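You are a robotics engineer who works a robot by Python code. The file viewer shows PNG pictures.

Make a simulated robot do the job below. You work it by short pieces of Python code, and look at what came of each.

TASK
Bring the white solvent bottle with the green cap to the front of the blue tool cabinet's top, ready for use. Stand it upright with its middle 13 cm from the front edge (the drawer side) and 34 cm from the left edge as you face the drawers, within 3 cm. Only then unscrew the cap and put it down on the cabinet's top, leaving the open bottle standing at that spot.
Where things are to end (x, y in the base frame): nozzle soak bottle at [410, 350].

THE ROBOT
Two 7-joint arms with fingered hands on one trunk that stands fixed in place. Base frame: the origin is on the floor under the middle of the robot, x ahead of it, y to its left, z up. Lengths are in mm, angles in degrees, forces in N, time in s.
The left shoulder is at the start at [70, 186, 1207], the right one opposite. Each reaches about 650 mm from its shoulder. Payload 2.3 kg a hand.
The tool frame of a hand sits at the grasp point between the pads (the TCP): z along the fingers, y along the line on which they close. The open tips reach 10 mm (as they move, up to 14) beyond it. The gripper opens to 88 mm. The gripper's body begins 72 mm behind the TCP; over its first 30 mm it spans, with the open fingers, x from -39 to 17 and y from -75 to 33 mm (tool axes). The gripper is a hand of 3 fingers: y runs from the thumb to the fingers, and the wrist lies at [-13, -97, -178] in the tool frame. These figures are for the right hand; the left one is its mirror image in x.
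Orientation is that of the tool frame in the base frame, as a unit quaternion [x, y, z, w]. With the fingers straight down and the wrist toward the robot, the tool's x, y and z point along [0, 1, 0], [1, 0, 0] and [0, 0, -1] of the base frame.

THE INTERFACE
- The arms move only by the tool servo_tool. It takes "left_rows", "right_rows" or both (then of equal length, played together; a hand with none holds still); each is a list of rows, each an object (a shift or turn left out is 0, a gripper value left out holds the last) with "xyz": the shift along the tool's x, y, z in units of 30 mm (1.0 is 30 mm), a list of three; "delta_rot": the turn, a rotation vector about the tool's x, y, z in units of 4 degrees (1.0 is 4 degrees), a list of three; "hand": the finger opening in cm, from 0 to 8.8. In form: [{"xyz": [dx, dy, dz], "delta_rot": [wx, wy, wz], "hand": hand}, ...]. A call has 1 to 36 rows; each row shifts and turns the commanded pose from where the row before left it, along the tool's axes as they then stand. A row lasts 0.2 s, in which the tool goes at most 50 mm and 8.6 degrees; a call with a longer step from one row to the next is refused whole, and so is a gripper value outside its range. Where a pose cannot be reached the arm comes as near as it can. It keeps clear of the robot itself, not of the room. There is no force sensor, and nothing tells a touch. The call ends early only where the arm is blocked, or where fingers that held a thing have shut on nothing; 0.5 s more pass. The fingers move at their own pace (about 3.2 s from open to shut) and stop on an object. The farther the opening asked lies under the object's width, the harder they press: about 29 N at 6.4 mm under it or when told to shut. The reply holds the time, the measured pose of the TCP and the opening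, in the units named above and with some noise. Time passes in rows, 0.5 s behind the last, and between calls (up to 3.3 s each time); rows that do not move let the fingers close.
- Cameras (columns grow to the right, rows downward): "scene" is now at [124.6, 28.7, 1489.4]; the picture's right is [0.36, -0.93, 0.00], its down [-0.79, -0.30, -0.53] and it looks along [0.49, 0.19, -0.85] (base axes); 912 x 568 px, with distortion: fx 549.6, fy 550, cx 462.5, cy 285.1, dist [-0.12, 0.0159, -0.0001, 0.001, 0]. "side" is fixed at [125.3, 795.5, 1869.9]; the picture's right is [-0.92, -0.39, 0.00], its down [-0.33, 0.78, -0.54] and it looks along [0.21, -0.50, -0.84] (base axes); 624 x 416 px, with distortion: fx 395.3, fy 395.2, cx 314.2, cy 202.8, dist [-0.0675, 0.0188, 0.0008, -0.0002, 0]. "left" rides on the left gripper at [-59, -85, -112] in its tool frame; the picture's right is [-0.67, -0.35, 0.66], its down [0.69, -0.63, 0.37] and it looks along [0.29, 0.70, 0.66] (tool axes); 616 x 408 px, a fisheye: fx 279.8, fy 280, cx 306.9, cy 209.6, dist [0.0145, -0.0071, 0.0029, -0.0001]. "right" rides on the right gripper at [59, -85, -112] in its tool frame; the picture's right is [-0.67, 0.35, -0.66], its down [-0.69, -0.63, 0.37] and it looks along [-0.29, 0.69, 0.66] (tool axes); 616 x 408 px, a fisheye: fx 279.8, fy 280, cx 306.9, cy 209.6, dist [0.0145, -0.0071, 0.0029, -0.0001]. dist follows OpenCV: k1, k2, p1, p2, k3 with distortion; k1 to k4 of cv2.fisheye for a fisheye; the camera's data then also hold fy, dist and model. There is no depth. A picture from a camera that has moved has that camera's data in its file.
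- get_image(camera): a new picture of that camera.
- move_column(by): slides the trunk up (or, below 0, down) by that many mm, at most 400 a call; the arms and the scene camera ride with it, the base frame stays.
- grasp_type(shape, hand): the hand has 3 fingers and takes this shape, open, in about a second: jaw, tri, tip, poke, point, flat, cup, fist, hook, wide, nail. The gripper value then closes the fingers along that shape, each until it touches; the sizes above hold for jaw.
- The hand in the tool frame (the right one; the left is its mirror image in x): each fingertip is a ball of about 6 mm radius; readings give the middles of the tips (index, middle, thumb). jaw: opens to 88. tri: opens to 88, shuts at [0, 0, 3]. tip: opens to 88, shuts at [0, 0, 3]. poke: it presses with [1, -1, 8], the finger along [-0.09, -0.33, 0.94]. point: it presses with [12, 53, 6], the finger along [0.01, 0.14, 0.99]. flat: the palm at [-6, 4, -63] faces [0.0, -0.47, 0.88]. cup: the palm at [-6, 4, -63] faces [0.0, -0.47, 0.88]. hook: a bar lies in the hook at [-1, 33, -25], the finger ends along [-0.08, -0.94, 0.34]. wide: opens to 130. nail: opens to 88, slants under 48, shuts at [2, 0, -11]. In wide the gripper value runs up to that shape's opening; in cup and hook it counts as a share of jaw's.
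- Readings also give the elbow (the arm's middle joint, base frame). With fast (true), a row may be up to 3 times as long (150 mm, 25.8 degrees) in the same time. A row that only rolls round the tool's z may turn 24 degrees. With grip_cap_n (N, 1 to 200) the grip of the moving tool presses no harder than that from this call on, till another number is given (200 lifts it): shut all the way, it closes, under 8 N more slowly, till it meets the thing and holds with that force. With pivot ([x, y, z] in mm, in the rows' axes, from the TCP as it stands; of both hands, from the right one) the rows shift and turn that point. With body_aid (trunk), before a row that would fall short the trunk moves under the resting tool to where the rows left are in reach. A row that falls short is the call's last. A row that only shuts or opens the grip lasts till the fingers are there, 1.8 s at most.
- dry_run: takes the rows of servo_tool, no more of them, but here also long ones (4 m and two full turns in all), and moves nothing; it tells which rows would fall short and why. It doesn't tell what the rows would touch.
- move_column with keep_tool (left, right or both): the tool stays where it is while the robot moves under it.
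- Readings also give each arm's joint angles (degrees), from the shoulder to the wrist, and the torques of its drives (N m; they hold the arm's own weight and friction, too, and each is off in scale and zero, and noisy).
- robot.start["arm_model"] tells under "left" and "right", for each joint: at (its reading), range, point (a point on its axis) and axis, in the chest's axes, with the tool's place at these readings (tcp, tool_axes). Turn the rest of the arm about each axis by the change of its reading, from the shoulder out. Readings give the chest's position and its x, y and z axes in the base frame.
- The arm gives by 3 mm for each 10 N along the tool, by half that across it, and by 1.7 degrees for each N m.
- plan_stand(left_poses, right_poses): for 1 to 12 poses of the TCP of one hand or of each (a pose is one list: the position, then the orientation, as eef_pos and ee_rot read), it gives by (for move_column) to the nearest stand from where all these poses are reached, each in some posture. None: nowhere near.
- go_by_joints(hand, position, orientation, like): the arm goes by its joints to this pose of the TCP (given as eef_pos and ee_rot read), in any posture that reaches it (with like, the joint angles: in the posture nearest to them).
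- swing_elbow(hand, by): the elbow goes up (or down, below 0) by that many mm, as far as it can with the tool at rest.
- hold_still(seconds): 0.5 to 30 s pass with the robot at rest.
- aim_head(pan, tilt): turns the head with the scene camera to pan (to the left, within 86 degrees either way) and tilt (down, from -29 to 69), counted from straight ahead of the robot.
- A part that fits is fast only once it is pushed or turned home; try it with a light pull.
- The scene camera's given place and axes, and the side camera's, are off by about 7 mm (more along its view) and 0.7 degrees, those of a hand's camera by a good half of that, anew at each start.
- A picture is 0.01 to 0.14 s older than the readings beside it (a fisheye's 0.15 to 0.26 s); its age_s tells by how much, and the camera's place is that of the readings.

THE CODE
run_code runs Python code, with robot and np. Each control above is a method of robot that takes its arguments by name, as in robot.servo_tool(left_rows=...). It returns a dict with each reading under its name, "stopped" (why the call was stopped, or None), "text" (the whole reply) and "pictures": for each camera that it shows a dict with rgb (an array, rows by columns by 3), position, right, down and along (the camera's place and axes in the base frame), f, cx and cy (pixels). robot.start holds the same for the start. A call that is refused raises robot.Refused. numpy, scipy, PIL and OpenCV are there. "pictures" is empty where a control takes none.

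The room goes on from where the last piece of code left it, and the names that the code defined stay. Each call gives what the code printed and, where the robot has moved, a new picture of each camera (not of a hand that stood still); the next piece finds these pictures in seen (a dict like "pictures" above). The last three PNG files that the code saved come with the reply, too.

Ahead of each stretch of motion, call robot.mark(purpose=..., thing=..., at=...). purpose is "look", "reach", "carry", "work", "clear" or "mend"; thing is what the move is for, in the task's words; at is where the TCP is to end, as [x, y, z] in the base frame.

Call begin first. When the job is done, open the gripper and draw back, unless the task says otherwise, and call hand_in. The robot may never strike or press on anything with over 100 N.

Request:
begin()

```text
The code runs in /workdir/runs/start0.
time_s: 0.0
left_eef_pos: [302.7, 341.5, 1239.2]
left_ee_rot: [0.707, 0.707, -0.001, 0.0]
left_width: 87.7
left_shape: jaw
left_fingertips: [[-4.7, 49.1, 2.2], [8.2, 50.0, 3.4], [0.1, -49.8, 1.1]]
left_joint angles: [146.6, -17.1, -92.0, 107.5, -110.1, 91.7, 88.9]
left_joint torques: [3.53, -1.23, -1.78, -1.77, 0.39, 0.06, 0.05]
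left_elbow: [192.3, 139.2, 1394.3]
right_eef_pos: [455.4, 3.1, 1227.4]
right_ee_rot: [0.707, 0.707, -0.001, 0.0]
right_width: 87.5
right_shape: jaw
right_fingertips: [[5.5, 49.4, 1.9], [-8.5, 50.3, 2.8], [0.1, -50.8, 0.9]]
right_joint angles: [157.1, -11.7, 31.0, 70.1, -26.1, -54.5, 41.9]
right_joint torques: [4.48, 3.03, 0.42, -1.9, -0.21, 0.4, 0.07]
right_elbow: [175.8, -127.3, 1403.2]
trunk travel left (down, up): [-765.0, 75.0]
chest position: [4.8, 2.4, 1208.2]
chest axes: [[1.0, -0.0002, -0.004], [0.0002, 1.0, -0.0017], [0.004, 0.0017, 1.0]]
head pan, tilt: [20.9, 57.9]
at 0 s; pictures: scene, right, left, side
```

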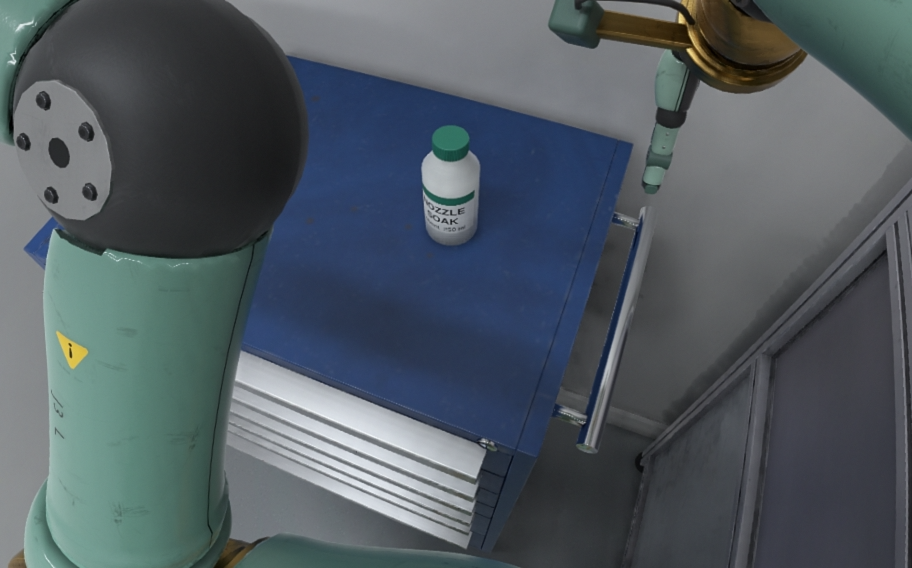

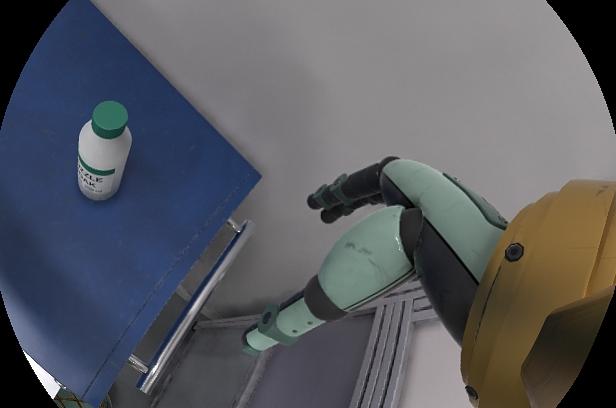

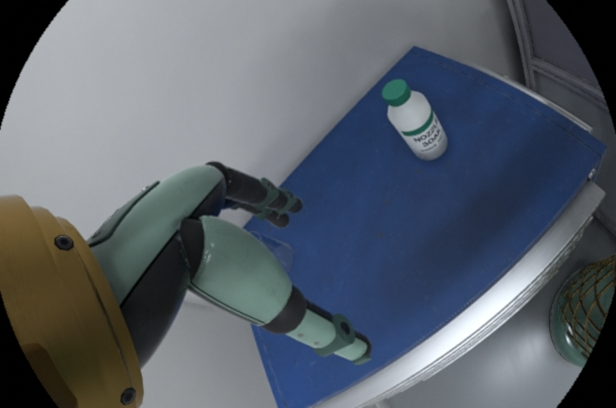

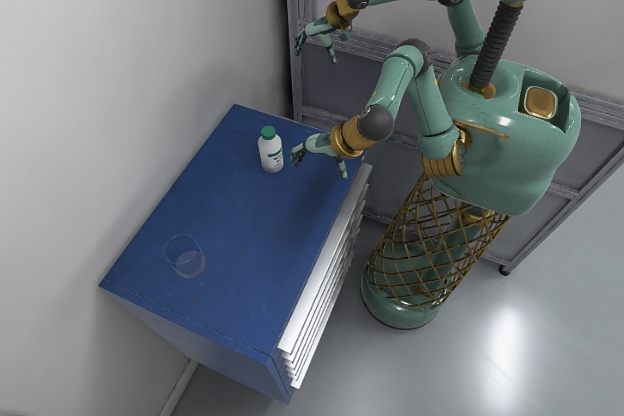

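```python
import numpy as np, cv2, json
from PIL import Image
S=robot.start
print(S.keys())
for k,v in S.items():
    if k not in('pictures','text'): print(k,v)
for c,p in S['pictures'].items():
    print(c,{k:v for k,v in p.items() if k!='rgb'})
    Image.fromarray(p['rgb']).save(f'start_{c}.png')
def crop(p,box,sc,name):
    im=Image.fromarray(p['rgb']).crop(box); im=im.resize((im.width*sc,im.height*sc),Image.BICUBIC); im.save(name)
P=S['pictures']
crop(P['scene'],(380,100,540,260),6,'a.png')
crop(P['side'],(80,80,400,416),3,'b.png')
crop(P['right'],(40,80,200,240),6,'c.png')
```

```text
dict_keys(['stopped', 'text', 'time_s', 'left_eef_pos', 'left_ee_rot', 'left_width', 'left_shape', 'left_fingertips', 'left_joint angles', 'left_joint torques', 'left_elbow', 'right_eef_pos', 'right_ee_rot', 'right_width', 'right_shape', 'right_fingertips', 'right_joint angles', 'right_joint torques', 'right_elbow', 'trunk travel left (down, up)', 'chest position', 'chest axes', 'head pan, tilt', 'pictures', 'arm_model'])
stopped None
time_s 0.0
left_eef_pos [302.7, 341.5, 1239.2]
left_ee_rot [0.707, 0.707, -0.001, 0.0]
left_width 87.7
left_shape jaw
left_fingertips [[-4.7, 49.1, 2.2], [8.2, 50.0, 3.4], [0.1, -49.8, 1.1]]
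left_joint angles [146.6, -17.1, -92.0, 107.5, -110.1, 91.7, 88.9]
left_joint torques [3.53, -1.23, -1.78, -1.77, 0.39, 0.06, 0.05]
left_elbow [192.3, 139.2, 1394.3]
right_eef_pos [455.4, 3.1, 1227.4]
right_ee_rot [0.707, 0.707, -0.001, 0.0]
right_width 87.5
right_shape jaw
right_fingertips [[5.5, 49.4, 1.9], [-8.5, 50.3, 2.8], [0.1, -50.8, 0.9]]
right_joint angles [157.1, -11.7, 31.0, 70.1, -26.1, -54.5, 41.9]
right_joint torques [4.48, 3.03, 0.42, -1.9, -0.21, 0.4, 0.07]
right_elbow [175.8, -127.3, 1403.2]
trunk travel left (down, up) [-765.0, 75.0]
chest position [4.8, 2.4, 1208.2]
chest axes [[1.0, -0.0002, -0.004], [0.0002, 1.0, -0.0017], [0.004, 0.0017, 1.0]]
head pan, tilt [20.9, 57.9]
arm_model {'left': {'at': [146.63, -17.07, -92.03, 107.48, -110.08, 91.66, 88.91], 'range': [[-66.0, 170.0], [-23.0, 147.0], [-147.0, 147.0], [2.0, 144.0], [-164.0, 164.0], [-115.0, 115.0], [-172.0, 172.0]], 'point': [[65.2, 130.1, 0.2], [65.2, 183.9, 0.3], [101.1, 163.6, 55.2], [187.8, 138.4, 189.4], [198.0, 206.0, 209.8], [193.4, 349.6, 211.8], [226.8, 349.7, 168.1]], 'axis': [[0.0, -1.0, -0.0017], [-0.8373, -0.0009, 0.5468], [-0.5227, 0.295, -0.7999], [-0.8424, -0.0348, 0.5377], [0.0323, -0.9994, -0.0141], [-0.7943, -0.0171, -0.6072], [-0.6073, -0.0018, 0.7945]], 'slides': [False, False, False, False, False, False, False], 'tcp': [291.5, 337.3, 34.7], 'tool_axes': [[0.0004, 1.0, 0.0025], [1.0, -0.0004, 0.0069], [0.0069, 0.0025, -1.0]]}, 'right': {'at': [157.12, -11.73, 31.01, 70.08, -26.12, -54.47, 41.92], 'range': [[-66.0, 170.0], [-23.0, 147.0], [-147.0, 147.0], [2.0, 144.0], [-164.0, 164.0], [-115.0, 115.0], [-172.0, 172.0]], 'point': [[65.2, -134.3, -0.3], [65.2, -188.0, -0.3], [91.1, -174.2, 61.7], [168.8, -130.2, 196.7], [227.4, -93.1, 213.3], [347.2, -15.0, 200.0], [380.6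, -14.8, 156.3]], 'axis': [[0.0, -1.0, -0.0017], [0.9229, 0.0007, -0.3851], [0.3771, 0.2018, 0.9039], [-0.5425, 0.8391, 0.039], [0.8342, 0.5436, -0.0926], [0.5306, -0.7456, 0.4031], [0.6069, 0.0023, -0.7948]], 'slides': [False, False, False, False, False, False, False], 'tcp': [445.3, -1.8, 22.9], 'tool_axes': [[0.0004, 1.0, 0.0032], [1.0, -0.0004, 0.0064], [0.0064, 0.0032, -1.0]]}}
scene {'position': array([ 124.6,   28.7, 1489.4]), 'right': array([ 3.559e-01, -9.345e-01,  2.000e-04]), 'down': array([-0.7936, -0.3023, -0.5281]), 'along': array([ 0.4936,  0.1878, -0.8492]), 'f': 549.6, 'cx': 462.5, 'cy': 285.1, 'fy': 550.0, 'dist': array([-1.20e-01,  1.59e-02, -1.00e-04,  1.00e-03,  0.00e+00]), 'model': 'radial', 'age_s': 0.051}
right {'position': array([ 370.1,   61.7, 1340.6]), 'right': array([ 0.3504, -0.6687,  0.6558]), 'down': array([-0.6303, -0.6863, -0.3631]), 'along': array([ 0.6929, -0.2861, -0.6619]), 'f': 279.8, 'cx': 306.9, 'cy': 209.6, 'fy': 280.0, 'dist': array([ 0.0145, -0.0071,  0.0029, -0.0001]), 'model': 'fisheye', 'age_s': 0.206}
left {'position': array([ 216.1,  283.4, 1350.7]), 'right': array([-0.3504, -0.6704, -0.6541]), 'down': array([-0.6285,  0.6861, -0.3665]), 'along': array([ 0.6944,  0.2826, -0.6617]), 'f': 279.8, 'cx': 306.9, 'cy': 209.6, 'fy': 280.0, 'dist': array([ 0.0145, -0.0071,  0.0029, -0.0001]), 'model': 'fisheye', 'age_s': 0.175}
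side {'position': array([ 125.3,  795.5, 1869.9]), 'right': array([-0.9219, -0.3875,  0.    ]), 'down': array([-0.3263,  0.7764, -0.5391]), 'along': array([ 0.2089, -0.497 , -0.8422]), 'f': 395.3, 'cx': 314.2, 'cy': 202.8, 'fy': 395.2, 'dist': array([-0.0675,  0.0188,  0.0008, -0.0002,  0.    ]), 'model': 'radial', 'age_s': 0.076}
at 0 s; pictures: a.png, b.png, c.png
```

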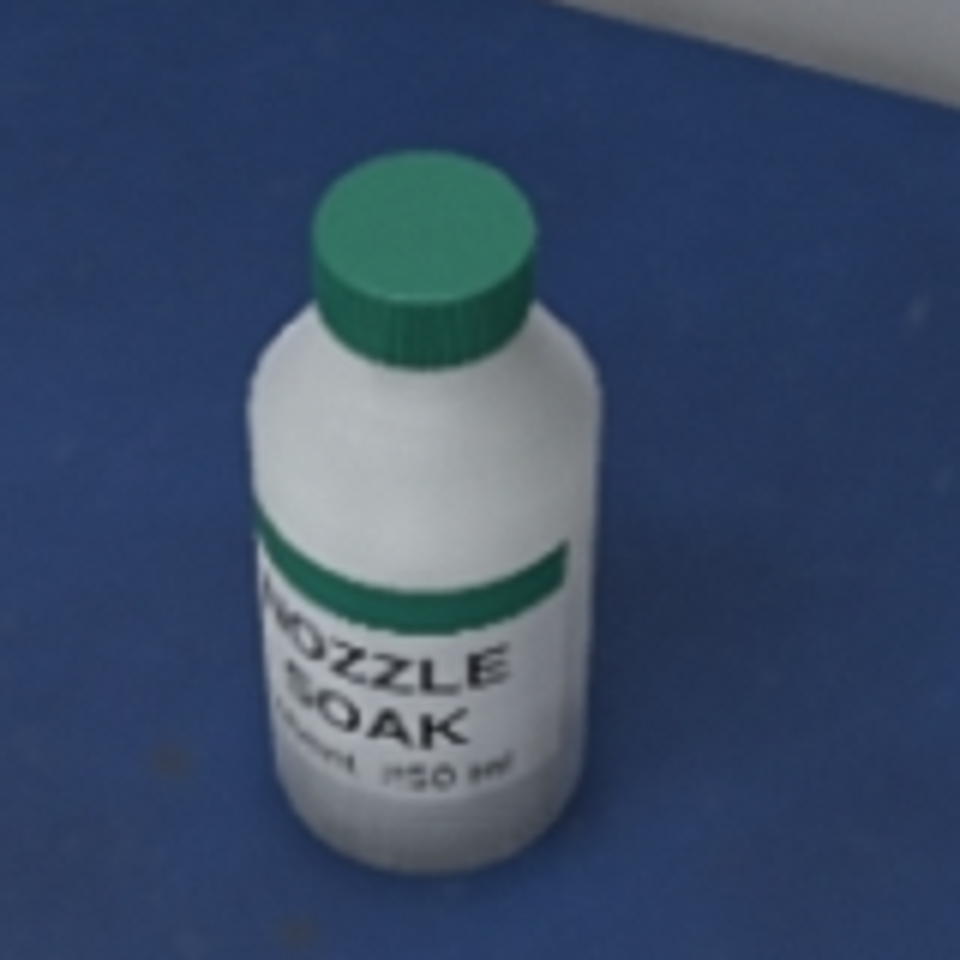

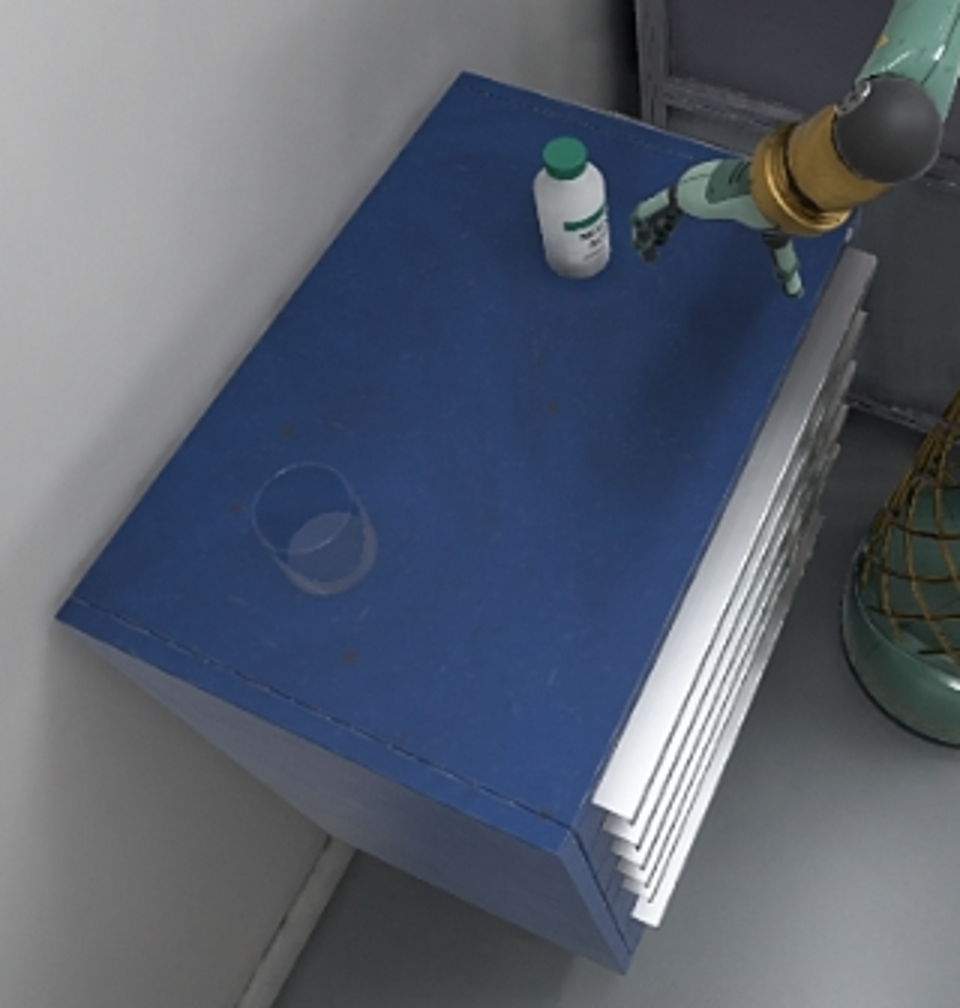

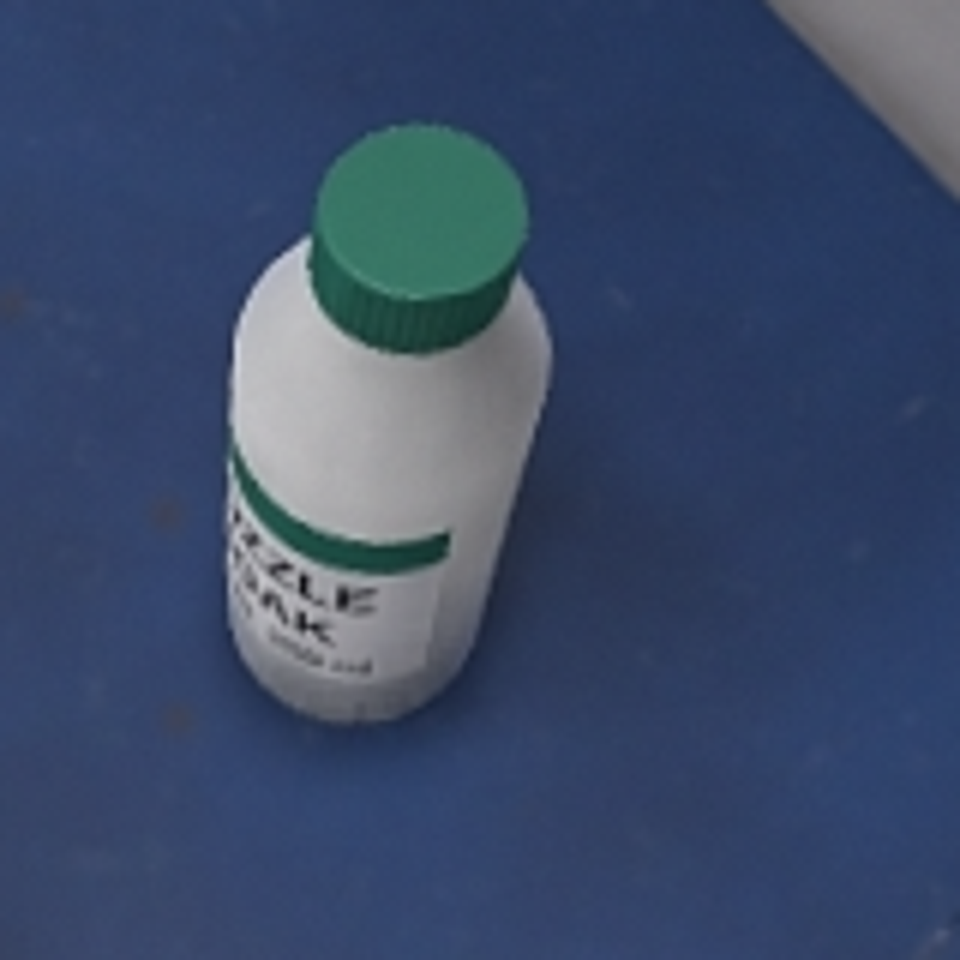

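```python
from scipy.spatial.transform import Rotation as Rot
from scipy.optimize import least_squares
def Kof(p): return np.array([[p['f'],0,p['cx']],[0,p.get('fy',p['f']),p['cy']],[0,0,1.]])
def Rof(p): return np.array([p['right'],p['down'],p['along']])
def ray(p,uv):
    pts=np.array(uv,float).reshape(1,1,2)
    if p.get('model')=='fisheye': n=cv2.fisheye.undistortPoints(pts,Kof(p),np.array(p['dist'],float))
    else: n=cv2.undistortPoints(pts,Kof(p),np.array(p['dist'],float))
    d=Rof(p).T@np.array([n[0,0,0],n[0,0,1],1]); return np.array(p['position'],float),d/np.linalg.norm(d)
def proj(p,X):
    X=np.atleast_2d(np.array(X,float)); c=(X-p['position'])@Rof(p).T
    if p.get('model')=='fisheye':
        r=np.hypot(c[:,0],c[:,1]); th=np.arctan2(r,c[:,2]); k=p['dist']
        td=th*(1+k[0]*th**2+k[1]*th**4+k[2]*th**6+k[3]*th**8); r=np.maximum(r,1e-9)
        return np.c_[p['f']*td*c[:,0]/r+p['cx'],p['fy']*td*c[:,1]/r+p['cy']]
    u,_=cv2.projectPoints(c.reshape(-1,1,3),np.zeros(3),np.zeros(3),Kof(p),np.array(p['dist'],float)); return u.reshape(-1,2)
def tri(obs):
    A=np.zeros((3,3));b=np.zeros(3);rs=[ray(p,uv) for p,uv in obs]
    for o,d in rs:
        M=np.eye(3)-np.outer(d,d);A+=M;b+=M@o
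    X=np.linalg.solve(A,b)
    return X,[round(float(np.linalg.norm(np.cross(X-o,d))),1) for o,d in rs]
def onz(p,uv,z):
    o,d=ray(p,uv); return o+d*(z-o[2])/d[2]
np.set_printoptions(precision=1,suppress=True)
crop(P['left'],(340,50,500,210),6,'a.png')
print('cap',tri([(P['scene'],(380+425/6-.5,100+226/6-.5)),(P['right'],(40+421/6-.5,80+211/6-.5)),(P['side'],(80+565/3-.5,80+154/3-.5)),(P['left'],(394.5,89))]))
print('back right',tri([(P['scene'],(633,143)),(P['right'],(262,177)),(P['side'],(80+463/3,80+71/3)),(P['left'],(414,45))]))
print('front right',tri([(P['scene'],(538,455)),(P['left'],(607,146))]))
crop(P['left'],(400,20,616,260),4,'b.png')
crop(P['scene'],(440,120,700,500),3,'c.png')
```

```text
cap (array([ 510. ,  189. , 1107.2]), [4.4, 1.1, 2.1, 2.7])
back right (array([736.6,  10.3, 966.7]), [8.2, 1.7, 1.2, 7.1])
front right (array([279.8,   9.1, 962.7]), [2.2, 2.2])
at 0 s; pictures: a.png, b.png, c.png
```

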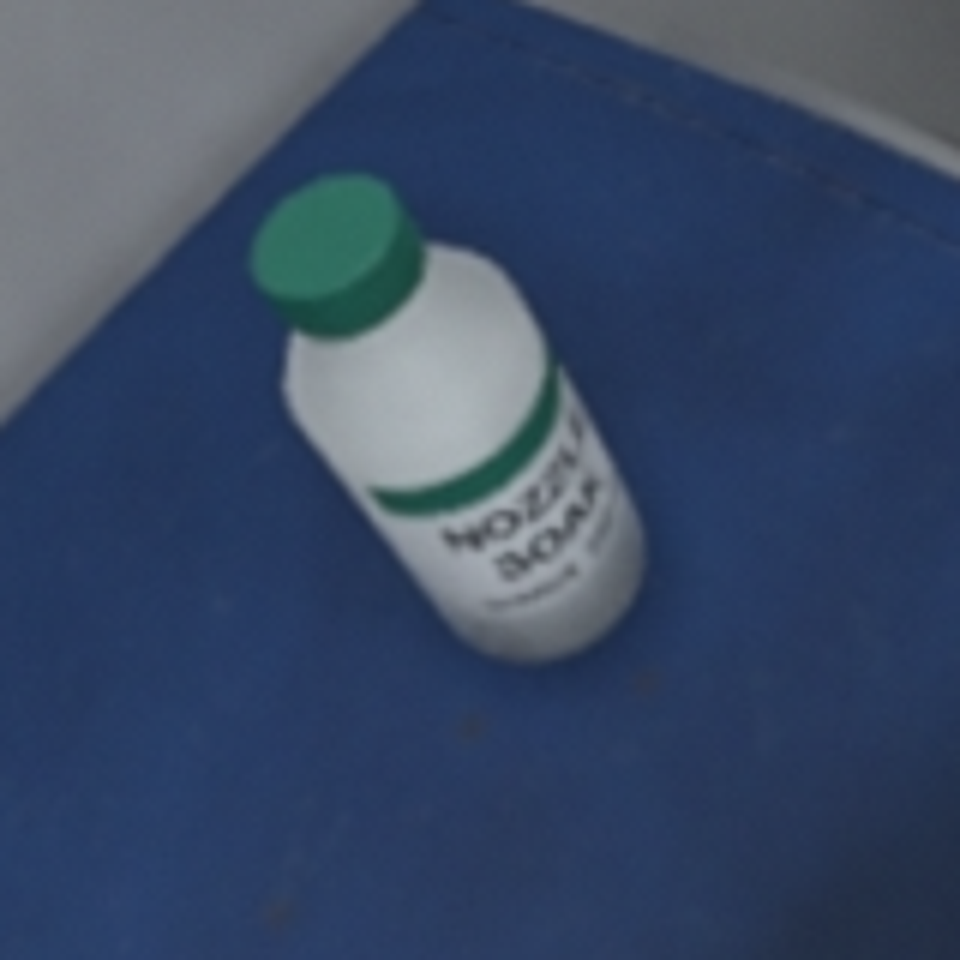

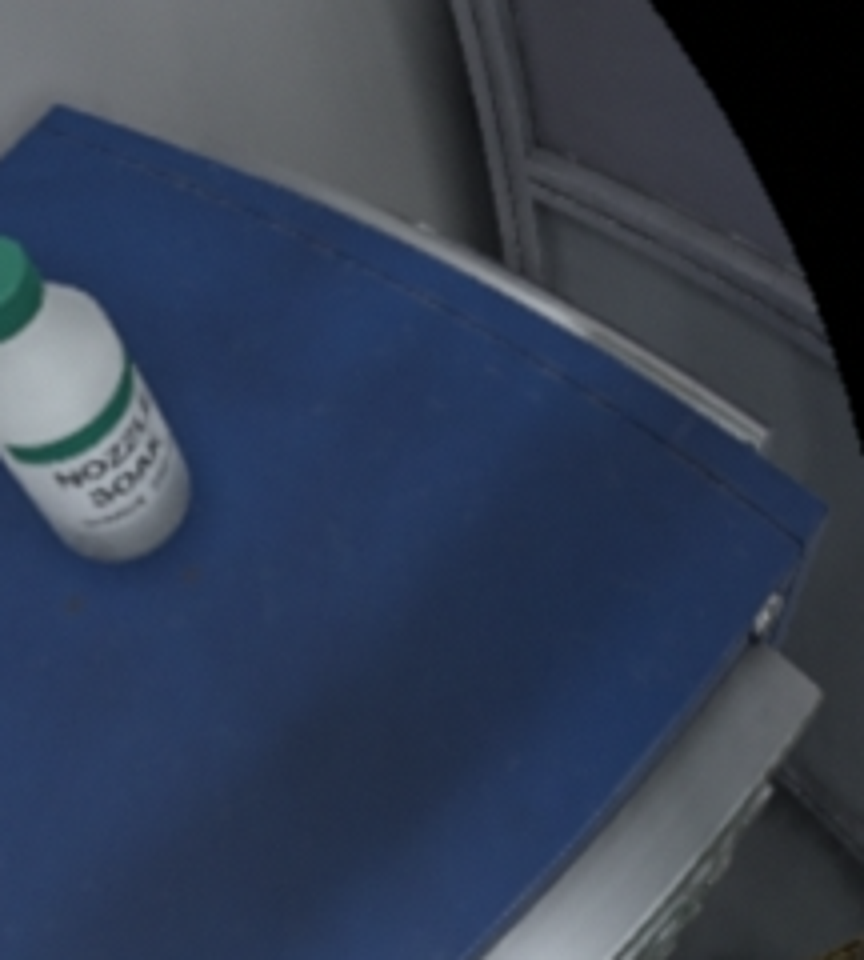

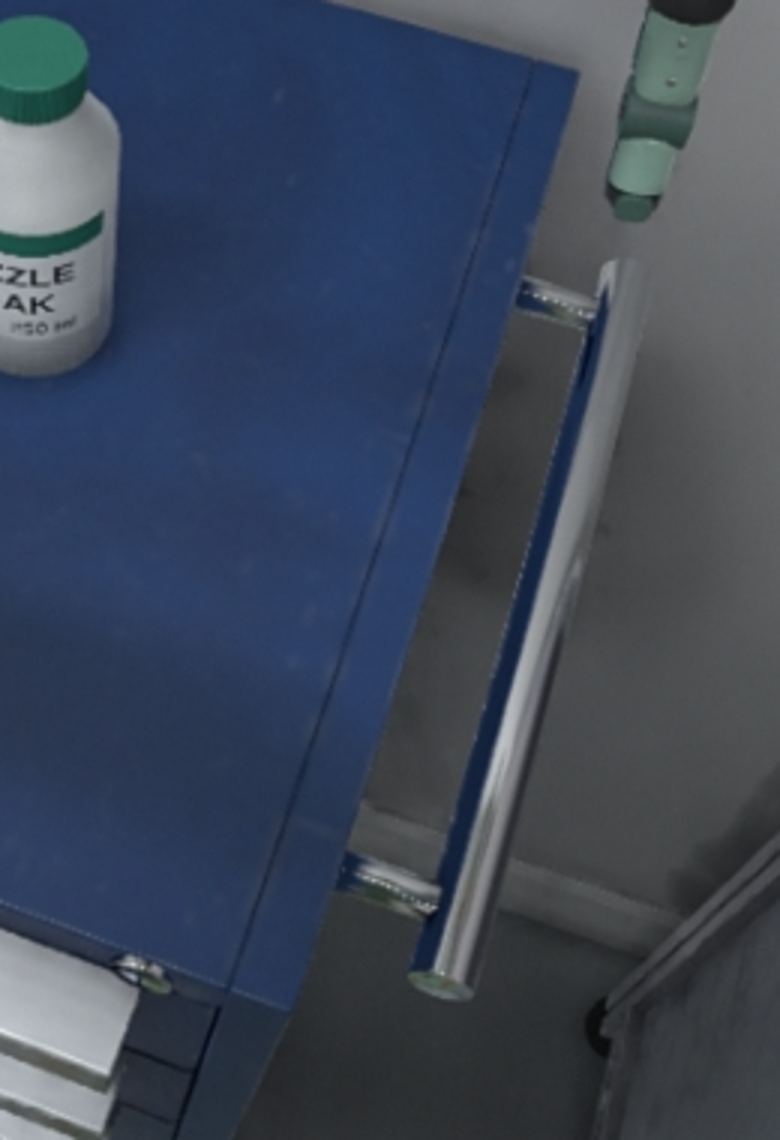

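```python
AM=S['arm_model']
CH0=np.array(S['chest position']); CA0=np.array(S['chest axes']).T
def fk(side,q,ch=CH0,ca=CA0,full=False):
    m=AM[side]; R=np.eye(3); t=np.zeros(3); pts=[]
    for i in range(7):
        a=np.array(m['axis'][i]);a=a/np.linalg.norm(a);p=np.array(m['point'][i])
        pts.append(R@p+t)
        Ri=Rot.from_rotvec(a*np.radians(q[i]-m['at'][i])).as_matrix()
        t=t+R@(p-Ri@p); R=R@Ri
    tcp=R@np.array(m['tcp'])+t; T=R@np.array(m['tool_axes']).T
    if full: return ch+ca@tcp, ca@T, [ch+ca@p for p in pts]
    return ch+ca@tcp, ca@T
for s in('left','right'):
    a,b,c=fk(s,S[s+'_joint angles'],full=True); print(a,S[s+'_eef_pos'],c[3],S[s+'_elbow']); print(np.round(b*100))
    a,b,c=fk(s,S[s+'_joint angles'],ca=CA0.T,full=True); print(a,c[3])
print(fk('right',[0,0,0,0,0,0,0],full=True))
from scipy.optimize import minimize
rng=np.random.default_rng(0)
rr=np.array(AM['right']['range'])
for zs in (1208,1150,1100,1050):
    best=None
    ch=CH0.copy();ch[2]=zs
    for k in range(10):
        q0=rng.uniform(rr[:,0],rr[:,1])
        r=minimize(lambda q:np.linalg.norm(fk('right',q,ch)[0]-[410,350,1040]),q0,bounds=rr)
        if best is None or r.fun<best.fun: best=r
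    print(zs,best.fun,best.x,fk('right',best.x,ch)[0])
```

```text
[ 296.5  339.4 1240.9] [302.7, 341.5, 1239.2] [ 193.5  141.  1396.5] [192.3, 139.2, 1394.3]
[[   0.  100.    0.]
 [ 100.   -0.    0.]
 [   0.    0. -100.]]
[ 296.1  339.4 1244.4] [ 191.9  140.4 1398.5]
[ 450.1    0.3 1229.1] [455.4, 3.1, 1227.4] [ 174.4 -127.6 1404.4] [175.8, -127.3, 1403.2]
[[   0.  100.    0.]
 [ 100.   -0.    0.]
 [   0.    0. -100.]]
[ 449.9    0.4 1232.7] [ 172.9 -128.2 1405.3]
(array([  40.3, -172.9,  567.5]), array([[ 0. ,  0.8, -0.6],
       [ 1. ,  0. ,  0. ],
       [ 0. , -0.6, -0.8]]), [array([  70. , -131.9, 1207.9]), array([  70. , -185.6, 1207.8]), array([  70. , -185.7, 1139.2]), array([  46.9, -185.6,  979. ]), array([  69.9, -185.6,  911.5]), array([  69.8, -185.6,  767.8]), array([  69.9, -185.6,  712.8])])
1208 45.31704697807057 [  63.7  -23.    90.    50.5 -164.   -14.9  167.7] [ 394.3  308.2 1047.7]
1150 37.34943615080464 [ 72.1 -23.   90.   53.1 141.6 -13.2 132. ] [ 397.8  314.9 1043.9]
1100 33.349253545931155 [ 80.  -23.   90.   54.6  48.1  -3.7 126.4] [ 399.5  318.4 1041.8]
1050 31.75750771029453 [ 88.4 -23.   90.   55.2  51.3  -3.9 124.7] [ 400.2  319.8 1040.3]
at 0 s; pictures: none, as the robot has not moved
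```

```python
import time
def quat(R): return [float(v) for v in Rot.from_matrix(R).as_quat()]
ch=CH0.copy();ch[2]=1090
def ik_near(side,tgt,Rt,q0,ch,w=100,mar=0):
    rr=np.array(AM[side]['range'],float)
    def f(q):
        p,R=fk(side,q,ch); return np.r_[p-tgt,w*Rot.from_matrix(Rt.T@R).as_rotvec(),0.002*(q-q0)]
    r=least_squares(f,np.clip(q0,rr[:,0]+mar+1e-3,rr[:,1]-mar-1e-3),bounds=(rr[:,0]+mar,rr[:,1]-mar)); return r.x,np.linalg.norm(r.fun[:3]),np.degrees(np.linalg.norm(r.fun[3:6])/w)
def sideR(head,pitch=0,roll=0):
    h=np.radians(head); z=np.array([np.cos(h),np.sin(h),0]); x=np.array([0,0,1.]); y=np.cross(z,x)
    return np.c_[x,y,z]@Rot.from_euler('YZ',[-pitch,roll],degrees=True).as_matrix()
print(sideR(100,10)*100)
for head in (85,92,100,108):
  for d in (40,35,32,29,26,22):
    tgt=np.array([410,350,1040.])-d*np.array([.3,.954,0])
    R=sideR(head,8)
    t0=time.time()
    r=robot.plan_stand(right_poses=[list(map(float,tgt))+quat(R)])
    q,e,er=ik_near('right',tgt,R,np.array([80,-20,90,55,-90,0,0.]),ch,w=1000)
    print(head,d,r.get('by'),r['text'][:150].replace('\n',' '),q,round(e,1),round(time.time()-t0,1))
```

```text
[[ -3.   98.5 -17.1]
 [ 17.1  17.4  97. ]
 [ 98.5   0.  -17.4]]
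85 40 None by: None [ 80.2 -23.   90.   68.6  -0.4  44.2 -11.8] 6.5 0.1
85 35 None by: None [ 80.2 -23.   90.   68.3  -0.3  43.9 -11.8] 11.3 0.1
85 32 None by: None [ 80.3 -23.   90.   68.1  -0.3  43.7 -11.8] 14.2 0.1
85 29 None by: None [ 80.3 -23.   90.   68.   -0.2  43.5 -11.8] 17.1 0.1
85 26 None by: None [ 80.4 -23.   90.   67.8  -0.2  43.4 -11.8] 20.1 0.1
85 22 None by: None [ 80.4 -23.   90.   67.6  -0.1  43.1 -11.8] 23.9 0.2
92 40 -100.0 by: -100.0 [ 86.9 -22.4  83.   64.2   1.7  31.8  -2.9] 0.0 0.1
92 35 None by: None [ 81.1 -23.   90.   62.5   2.3  31.2 -14. ] 2.0 0.1
92 32 None by: None [ 81.1 -23.   90.   62.4   2.4  31.1 -14.1] 5.0 0.2
92 29 None by: None [ 81.2 -23.   90.   62.3   2.4  31.  -14.1] 7.9 0.1
92 26 None by: None [ 81.2 -23.   90.   62.2   2.5  30.9 -14.1] 10.9 0.1
92 22 None by: None [ 81.2 -23.   90.   62.1   2.5  30.8 -14.1] 14.9 0.1
100 40 -100.0 by: -100.0 [ 94.3 -22.3  72.8  59.4  -9.9  18.1  21.4] 0.0 0.1
100 35 -100.0 by: -100.0 [ 89.9 -23.   78.5  56.3  -3.8  16.2   7.7] 0.0 0.1
100 32 -100.0 by: -100.0 [ 82.  -23.   90.   55.    9.7  16.  -21.2] 0.9 0.1
100 29 None by: None [ 82.  -23.   90.   55.    9.7  16.1 -21.2] 3.9 0.1
100 26 None by: None [ 82.  -23.   90.   55.    9.7  16.1 -21.3] 6.9 0.1
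100 22 None by: None [ 82.1 -23.   90.   55.    9.8  16.1 -21.3] 10.9 0.1
108 40 -200.0 by: -200.0 [ 87.8 -21.9  81.   50.  -43.3   1.6  42.3] 0.0 0.1
108 35 None by: None [ 82.7 -23.   90.   47.5  84.7   4.  -96.4] 1.5 0.1
108 32 None by: None [ 82.7 -23.   90.   47.6  82.8   4.  -94.5] 4.4 0.1
108 29 None by: None [ 82.8 -23.   90.   47.7  81.    4.  -92.7] 7.4 0.1
108 26 None by: None [ 82.8 -23.   90.   47.8  79.3   4.  -90.9] 10.4 0.2
108 22 None by: None [ 82.8 -23.   90.   48.   77.1   4.1 -88.6] 14.3 0.1
at 0 s; pictures: scene, side
```

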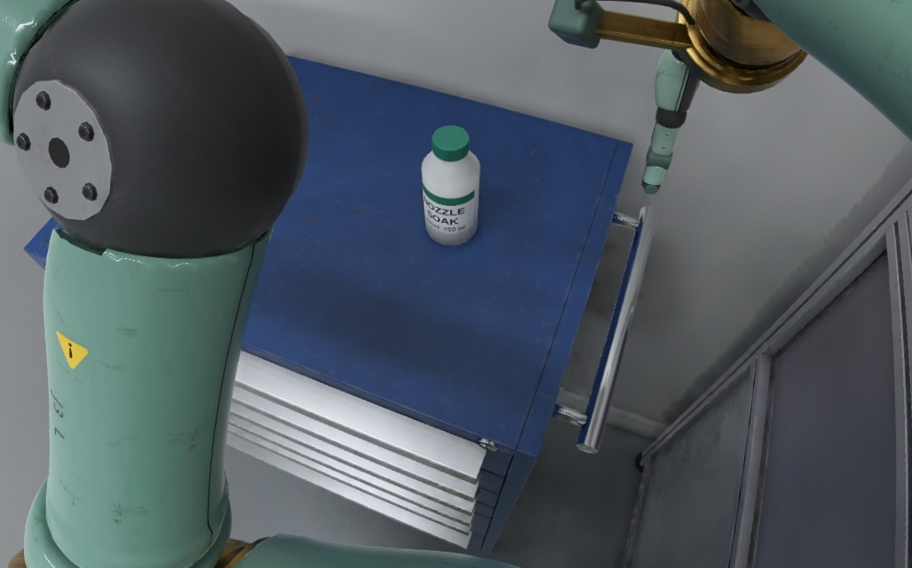

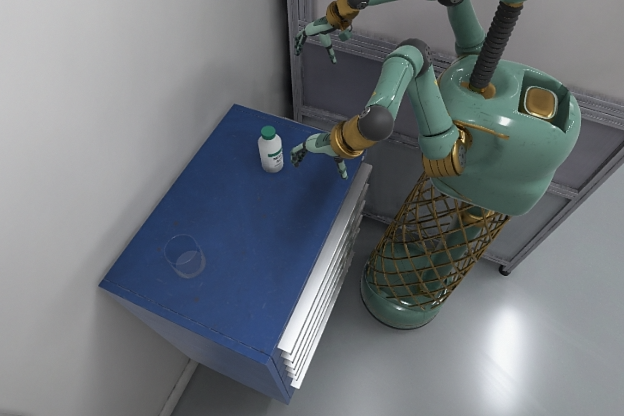

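```python
from PIL import ImageDraw
def tiles(items,name,h=14,sc=10,cols=4):
    n=len(items); W=2*h*sc; im=Image.new('RGB',(cols*(W+6),((n+cols-1)//cols)*(W+6)))
    for i,(p,uv,lab) in enumerate(items):
        u0,v0=int(round(uv[0]))-h,int(round(uv[1]))-h
        a=np.array(Image.fromarray(p['rgb']).crop((u0,v0,u0+2*h,v0+2*h))).astype(float)
        a=np.clip(255*(a/max(a.max(),1))**0.8,0,255).astype(np.uint8)
        t=Image.fromarray(a).resize((W,W),Image.BICUBIC); d=ImageDraw.Draw(t)
        x,y=(uv[0]-u0+.5)*sc,(uv[1]-v0+.5)*sc
        d.line([x-6,y,x+6,y],fill='red');d.line([x,y-6,x,y+6],fill='red'); d.text((3,3),f'{lab} {uv[0]:.1f},{uv[1]:.1f}',fill='yellow')
        im.paste(t,((i%cols)*(W+6),(i//cols)*(W+6)))
    im.save(name)
def pose(r,s): return np.array(r[s+'_eef_pos']),Rot.from_quat(r[s+'_ee_rot']).as_matrix()
def tips(r,s):
    p,R=pose(r,s); return p+np.array(r[s+'_fingertips'])@R.T
it=[(P['scene'],(632.5,143),'sc BR'),(P['scene'],(537,456),'sc FR'),(P['scene'],(23,248),'sc FL'),(P['right'],(262,177),'r BR'),(P['right'],(100,407),'r FR'),
(P['left'],(414,45),'l BR'),(P['left'],(606.5,146.5),'l FR'),(P['side'],(234,103),'sd BR'),(P['side'],(98,285.5),'sd BL'),(P['side'],(265.5,363.5),'sd FL')]
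for c in('left','right'): print(c,proj(P[c],[[280,690,965],[740,690,965],[280,10,965]]))
tiles(it,'a.png')
it=[]
for c,s in(('scene','right'),('side','left'),('side','right'),('left','left'),('right','right')):
    u=proj(P[c],tips(S,s))
    for k in range(3): it.append((P[c],u[k],c+' '+s+str(k)))
tiles(it,'b.png',h=22,sc=6,cols=3)
```

```text
left [[283.5 418.3]
 [231.4 243.4]
 [607.8 146.6]]
right [[-119.9   64. ]
 [  71.7  -21.8]
 [  94.8  409. ]]
at 0 s; pictures: a.png, b.png
```

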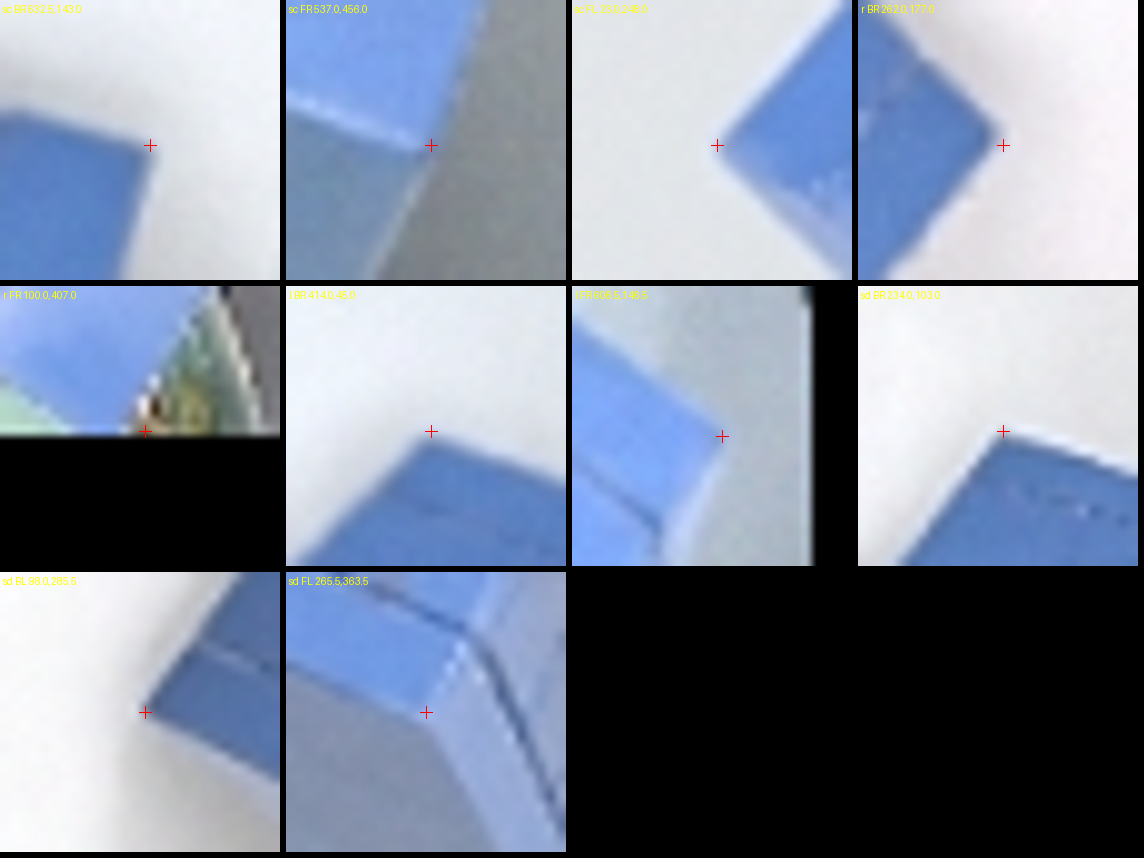

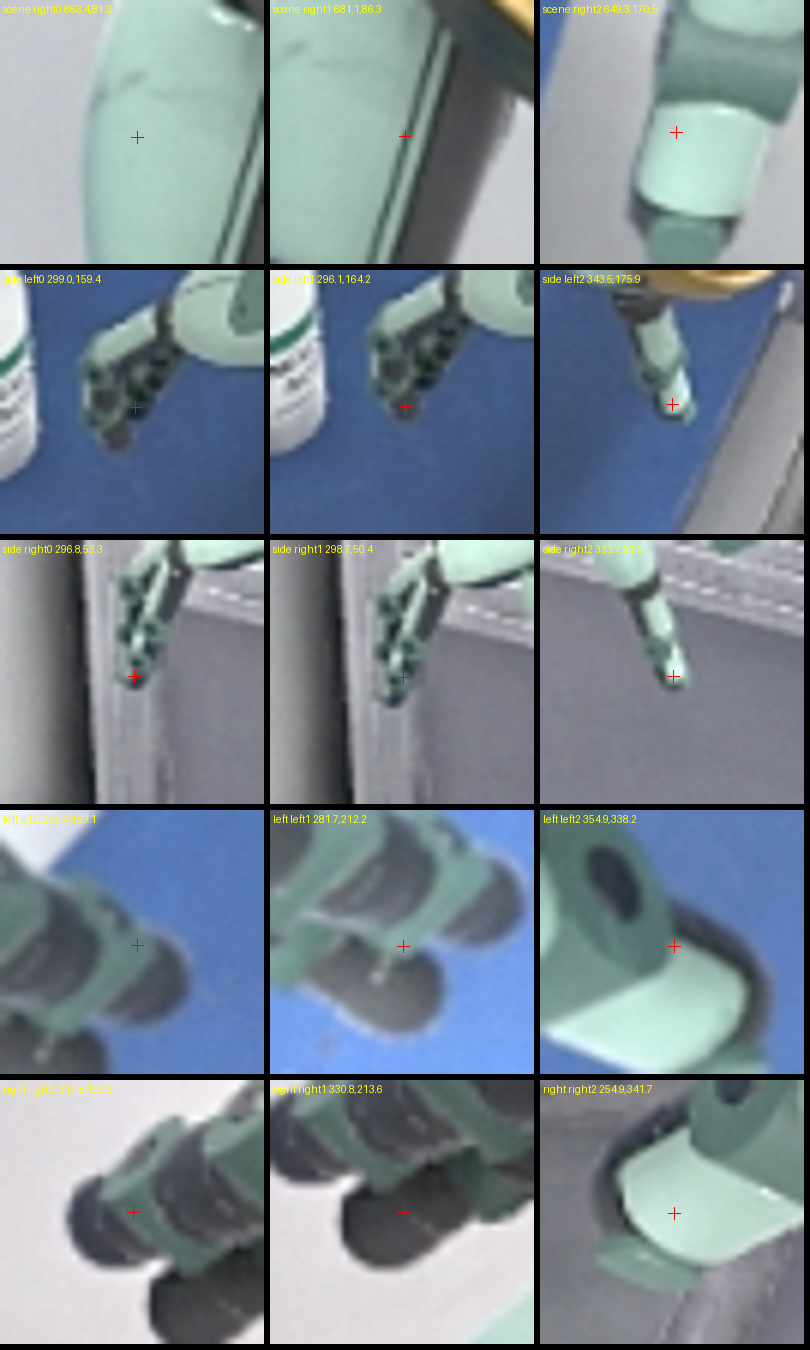

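```python
cams=['scene','side','left','right']
def corr(p,x):
    R=Rof(p); q=dict(p); q['position']=p['position']+R.T@x[:3]
    R2=(R.T@Rot.from_rotvec(np.radians(x[3:6])).as_matrix()).T
    q['right'],q['down'],q['along']=R2; return q
cobs=[('scene','BR',(633.3,143.3),.5),('scene','FR',(536.7,456.5),.5),('scene','FL',(23,248),.5),('right','BR',(261.7,176.3),.5),('right','FR',(95,410),2),
('left','BR',(413.5,45.3),.5),('left','FR',(606.7,146.5),.5),('side','BR',(233.8,103),.5),('side','BL',(97.8,285.3),.5),('side','FL',(265,364),.5),
('scene','cap',(380+425/6-.5,100+226/6-.5),.4),('right','cap',(40+421/6-.5,80+211/6-.5),.4),('side','cap',(80+565/3-.5,80+154/3-.5),.5),('left','cap',(340+327/6-.5,50+237/6-.5),.4),
('scene','s1',(380+170/6-.5,100+760/6-.5),.6),('right','s1',(40+167/6-.5,80+513/6-.5),.6),('left','s1',(340+472/6-.5,50+727/6-.5),.6),
('scene','s2',(380+298/6-.5,100+933/6-.5),.6),('right','s2',(40+178/6-.5,80+720/6-.5),.6),('left','s2',(340+648/6-.5,50+683/6-.5),.6)]
tobs=[]
for c,s,k,d,sg in [('left','left',0,(1,5.8),1.2),('left','left',1,(-.8,6.8),1.2),('left','left',2,(4,5.3),3),('right','right',0,(-3.3,1.7),1.2),('right','right',1,(-2.7,2),1.2),('right','right',2,(-1.5,-1),3),
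  ('side','left',1,(-.3,.5),.7),('side','left',2,(.5,.8),.8),('side','right',0,(0,.3),.8),('side','right',2,(.3,.5),.8),('scene','right',2,(1,11),3)]:
    X=tips(S,s)[k]; tobs.append((c,P[c],X,proj(P[c],X)[0]+d,sg))
def pts(y):
    cx,cy,D,W,z,yaw=y[:6]; Rz=Rot.from_euler('z',yaw,degrees=True).as_matrix(); c=np.array([cx,cy,z])
    return dict(BR=c+Rz@[D/2,-W/2,0],FR=c+Rz@[-D/2,-W/2,0],BL=c+Rz@[D/2,W/2,0],FL=c+Rz@[-D/2,W/2,0],cap=y[6:9],s1=np.r_[y[9:11],z],s2=np.r_[y[11:13],z])
sig={'scene':[4,4,7,.4,.4,.4],'side':[4,4,7,.4,.4,.4],'left':[2.3,2.3,4,.25,.25,.25],'right':[2.3,2.3,4,.25,.25,.25]}
def res(x):
    X={c:x[6*i:6*i+6] for i,c in enumerate(cams)}; pp=pts(x[24:]); r=[]
    for c,n,uv,sg in cobs: r+=list((proj(corr(P[c],X[c]),pp[n])[0]-uv)/sg)
    for c,p,Y,uv,sg in tobs: r+=list((proj(corr(p,X[c]),Y)[0]-uv)/sg)
    for c in cams: r+=list(X[c]/sig[c])
    return np.array(r)
x0=np.r_[np.zeros(24),510,350,460,680,965,0,510,189,1107,490,240,460,200]
r=least_squares(res,x0); sd=np.sqrt(np.diag(np.linalg.inv(r.jac.T@r.jac)))
np.set_printoptions(precision=2,suppress=True,linewidth=160)
CX={c:r.x[6*i:6*i+6] for i,c in enumerate(cams)}
print(CX);print(r.x[24:]);print(sd[24:]);print(pts(r.x[24:]));print(r.fun)
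PC={c:corr(P[c],CX[c]) for c in cams}
ZT=r.x[28]; CAP=r.x[30:33]
def overlay(p,c,circles,sc=6,h=75,ctr=None):
    u=proj(p,[c[0],c[1],ZT+75] if ctr is None else ctr)[0]; u0,v0=int(u[0])-h,int(u[1])-h
    im=Image.fromarray(p['rgb']).crop((u0,v0,u0+2*h,v0+2*h)).resize((2*h*sc,2*h*sc),Image.BICUBIC); d=ImageDraw.Draw(im)
    a=np.linspace(0,2*np.pi,72)
    for rad,z in circles:
        for x,y in (proj(p,np.c_[c[0]+rad*np.cos(a),c[1]+rad*np.sin(a),z+0*a])-[u0,v0]+.5)*sc: d.ellipse([x-1,y-1,x+1,y+1],fill='red')
    return im
circ=[(30,ZT),(30,CAP[2]-40),(19,CAP[2]),(19,CAP[2]-17)]
for n,c in zip('abc',('scene','left','right')): overlay(PC[c],CAP,circ).save(n+'.png')
print('beaker',onz(PC['side'],(190.5,264),ZT))
```

```text
{'scene': array([-1.89, -2.03,  1.12,  0.71,  0.19, -0.45]), 'side': array([-0.98, -0.92, -1.09, -0.01,  0.1 , -0.14]), 'left': array([-1.09, -4.4 ,  1.34, -0.21,  0.3 ,  0.15]), 'right': array([ 1.19, -1.22, -2.68,  0.02,  0.23,  0.35])}
[ 510.44  349.87  454.75  674.55  972.34   -0.12  510.11  189.95 1112.25  490.26  238.13  460.39  197.35]
[1.89 1.19 2.52 2.99 2.46 0.14 1.42 0.76 1.58 1.66 0.95 1.53 0.89]
{'BR': array([737.12,  12.12, 972.34]), 'FR': array([282.37,  13.06, 972.34]), 'BL': array([738.51, 686.67, 972.34]), 'FL': array([283.76, 687.61, 972.34]), 'cap': array([ 510.11,  189.95, 1112.25]), 's1': array([490.26, 238.13, 972.34]), 's2': array([460.39, 197.35, 972.34])}
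[-0.02 -0.53 -0.59 -0.04 -0.14  0.2   0.89  0.33 -0.15 -0.71  1.17  0.75 -0.46 -0.95 -0.01  0.17  0.29 -0.85  0.46  1.01 -0.24  0.14  0.07  0.13 -0.31 -0.22
 -0.08 -0.2   0.51 -0.03 -0.03 -0.34  0.23  0.7   0.77  0.03 -0.58 -0.34 -0.05  0.33 -0.75 -0.14  0.68 -1.02 -0.89  1.02  0.18  0.26 -0.36 -0.27 -0.04  0.36
  0.28 -0.12 -0.86 -0.33  0.09  0.13 -0.35  0.03  0.34  0.07 -0.47 -0.51  0.16  1.77  0.46 -1.14 -0.24 -0.23 -0.16 -0.02  0.25 -0.36 -0.47 -1.91  0.33 -0.85
  1.18  0.6   0.52 -0.53 -0.67  0.08  0.91  1.42]
beaker [559.22 549.31 972.34]
at 0 s; pictures: a.png, b.png, c.png
```

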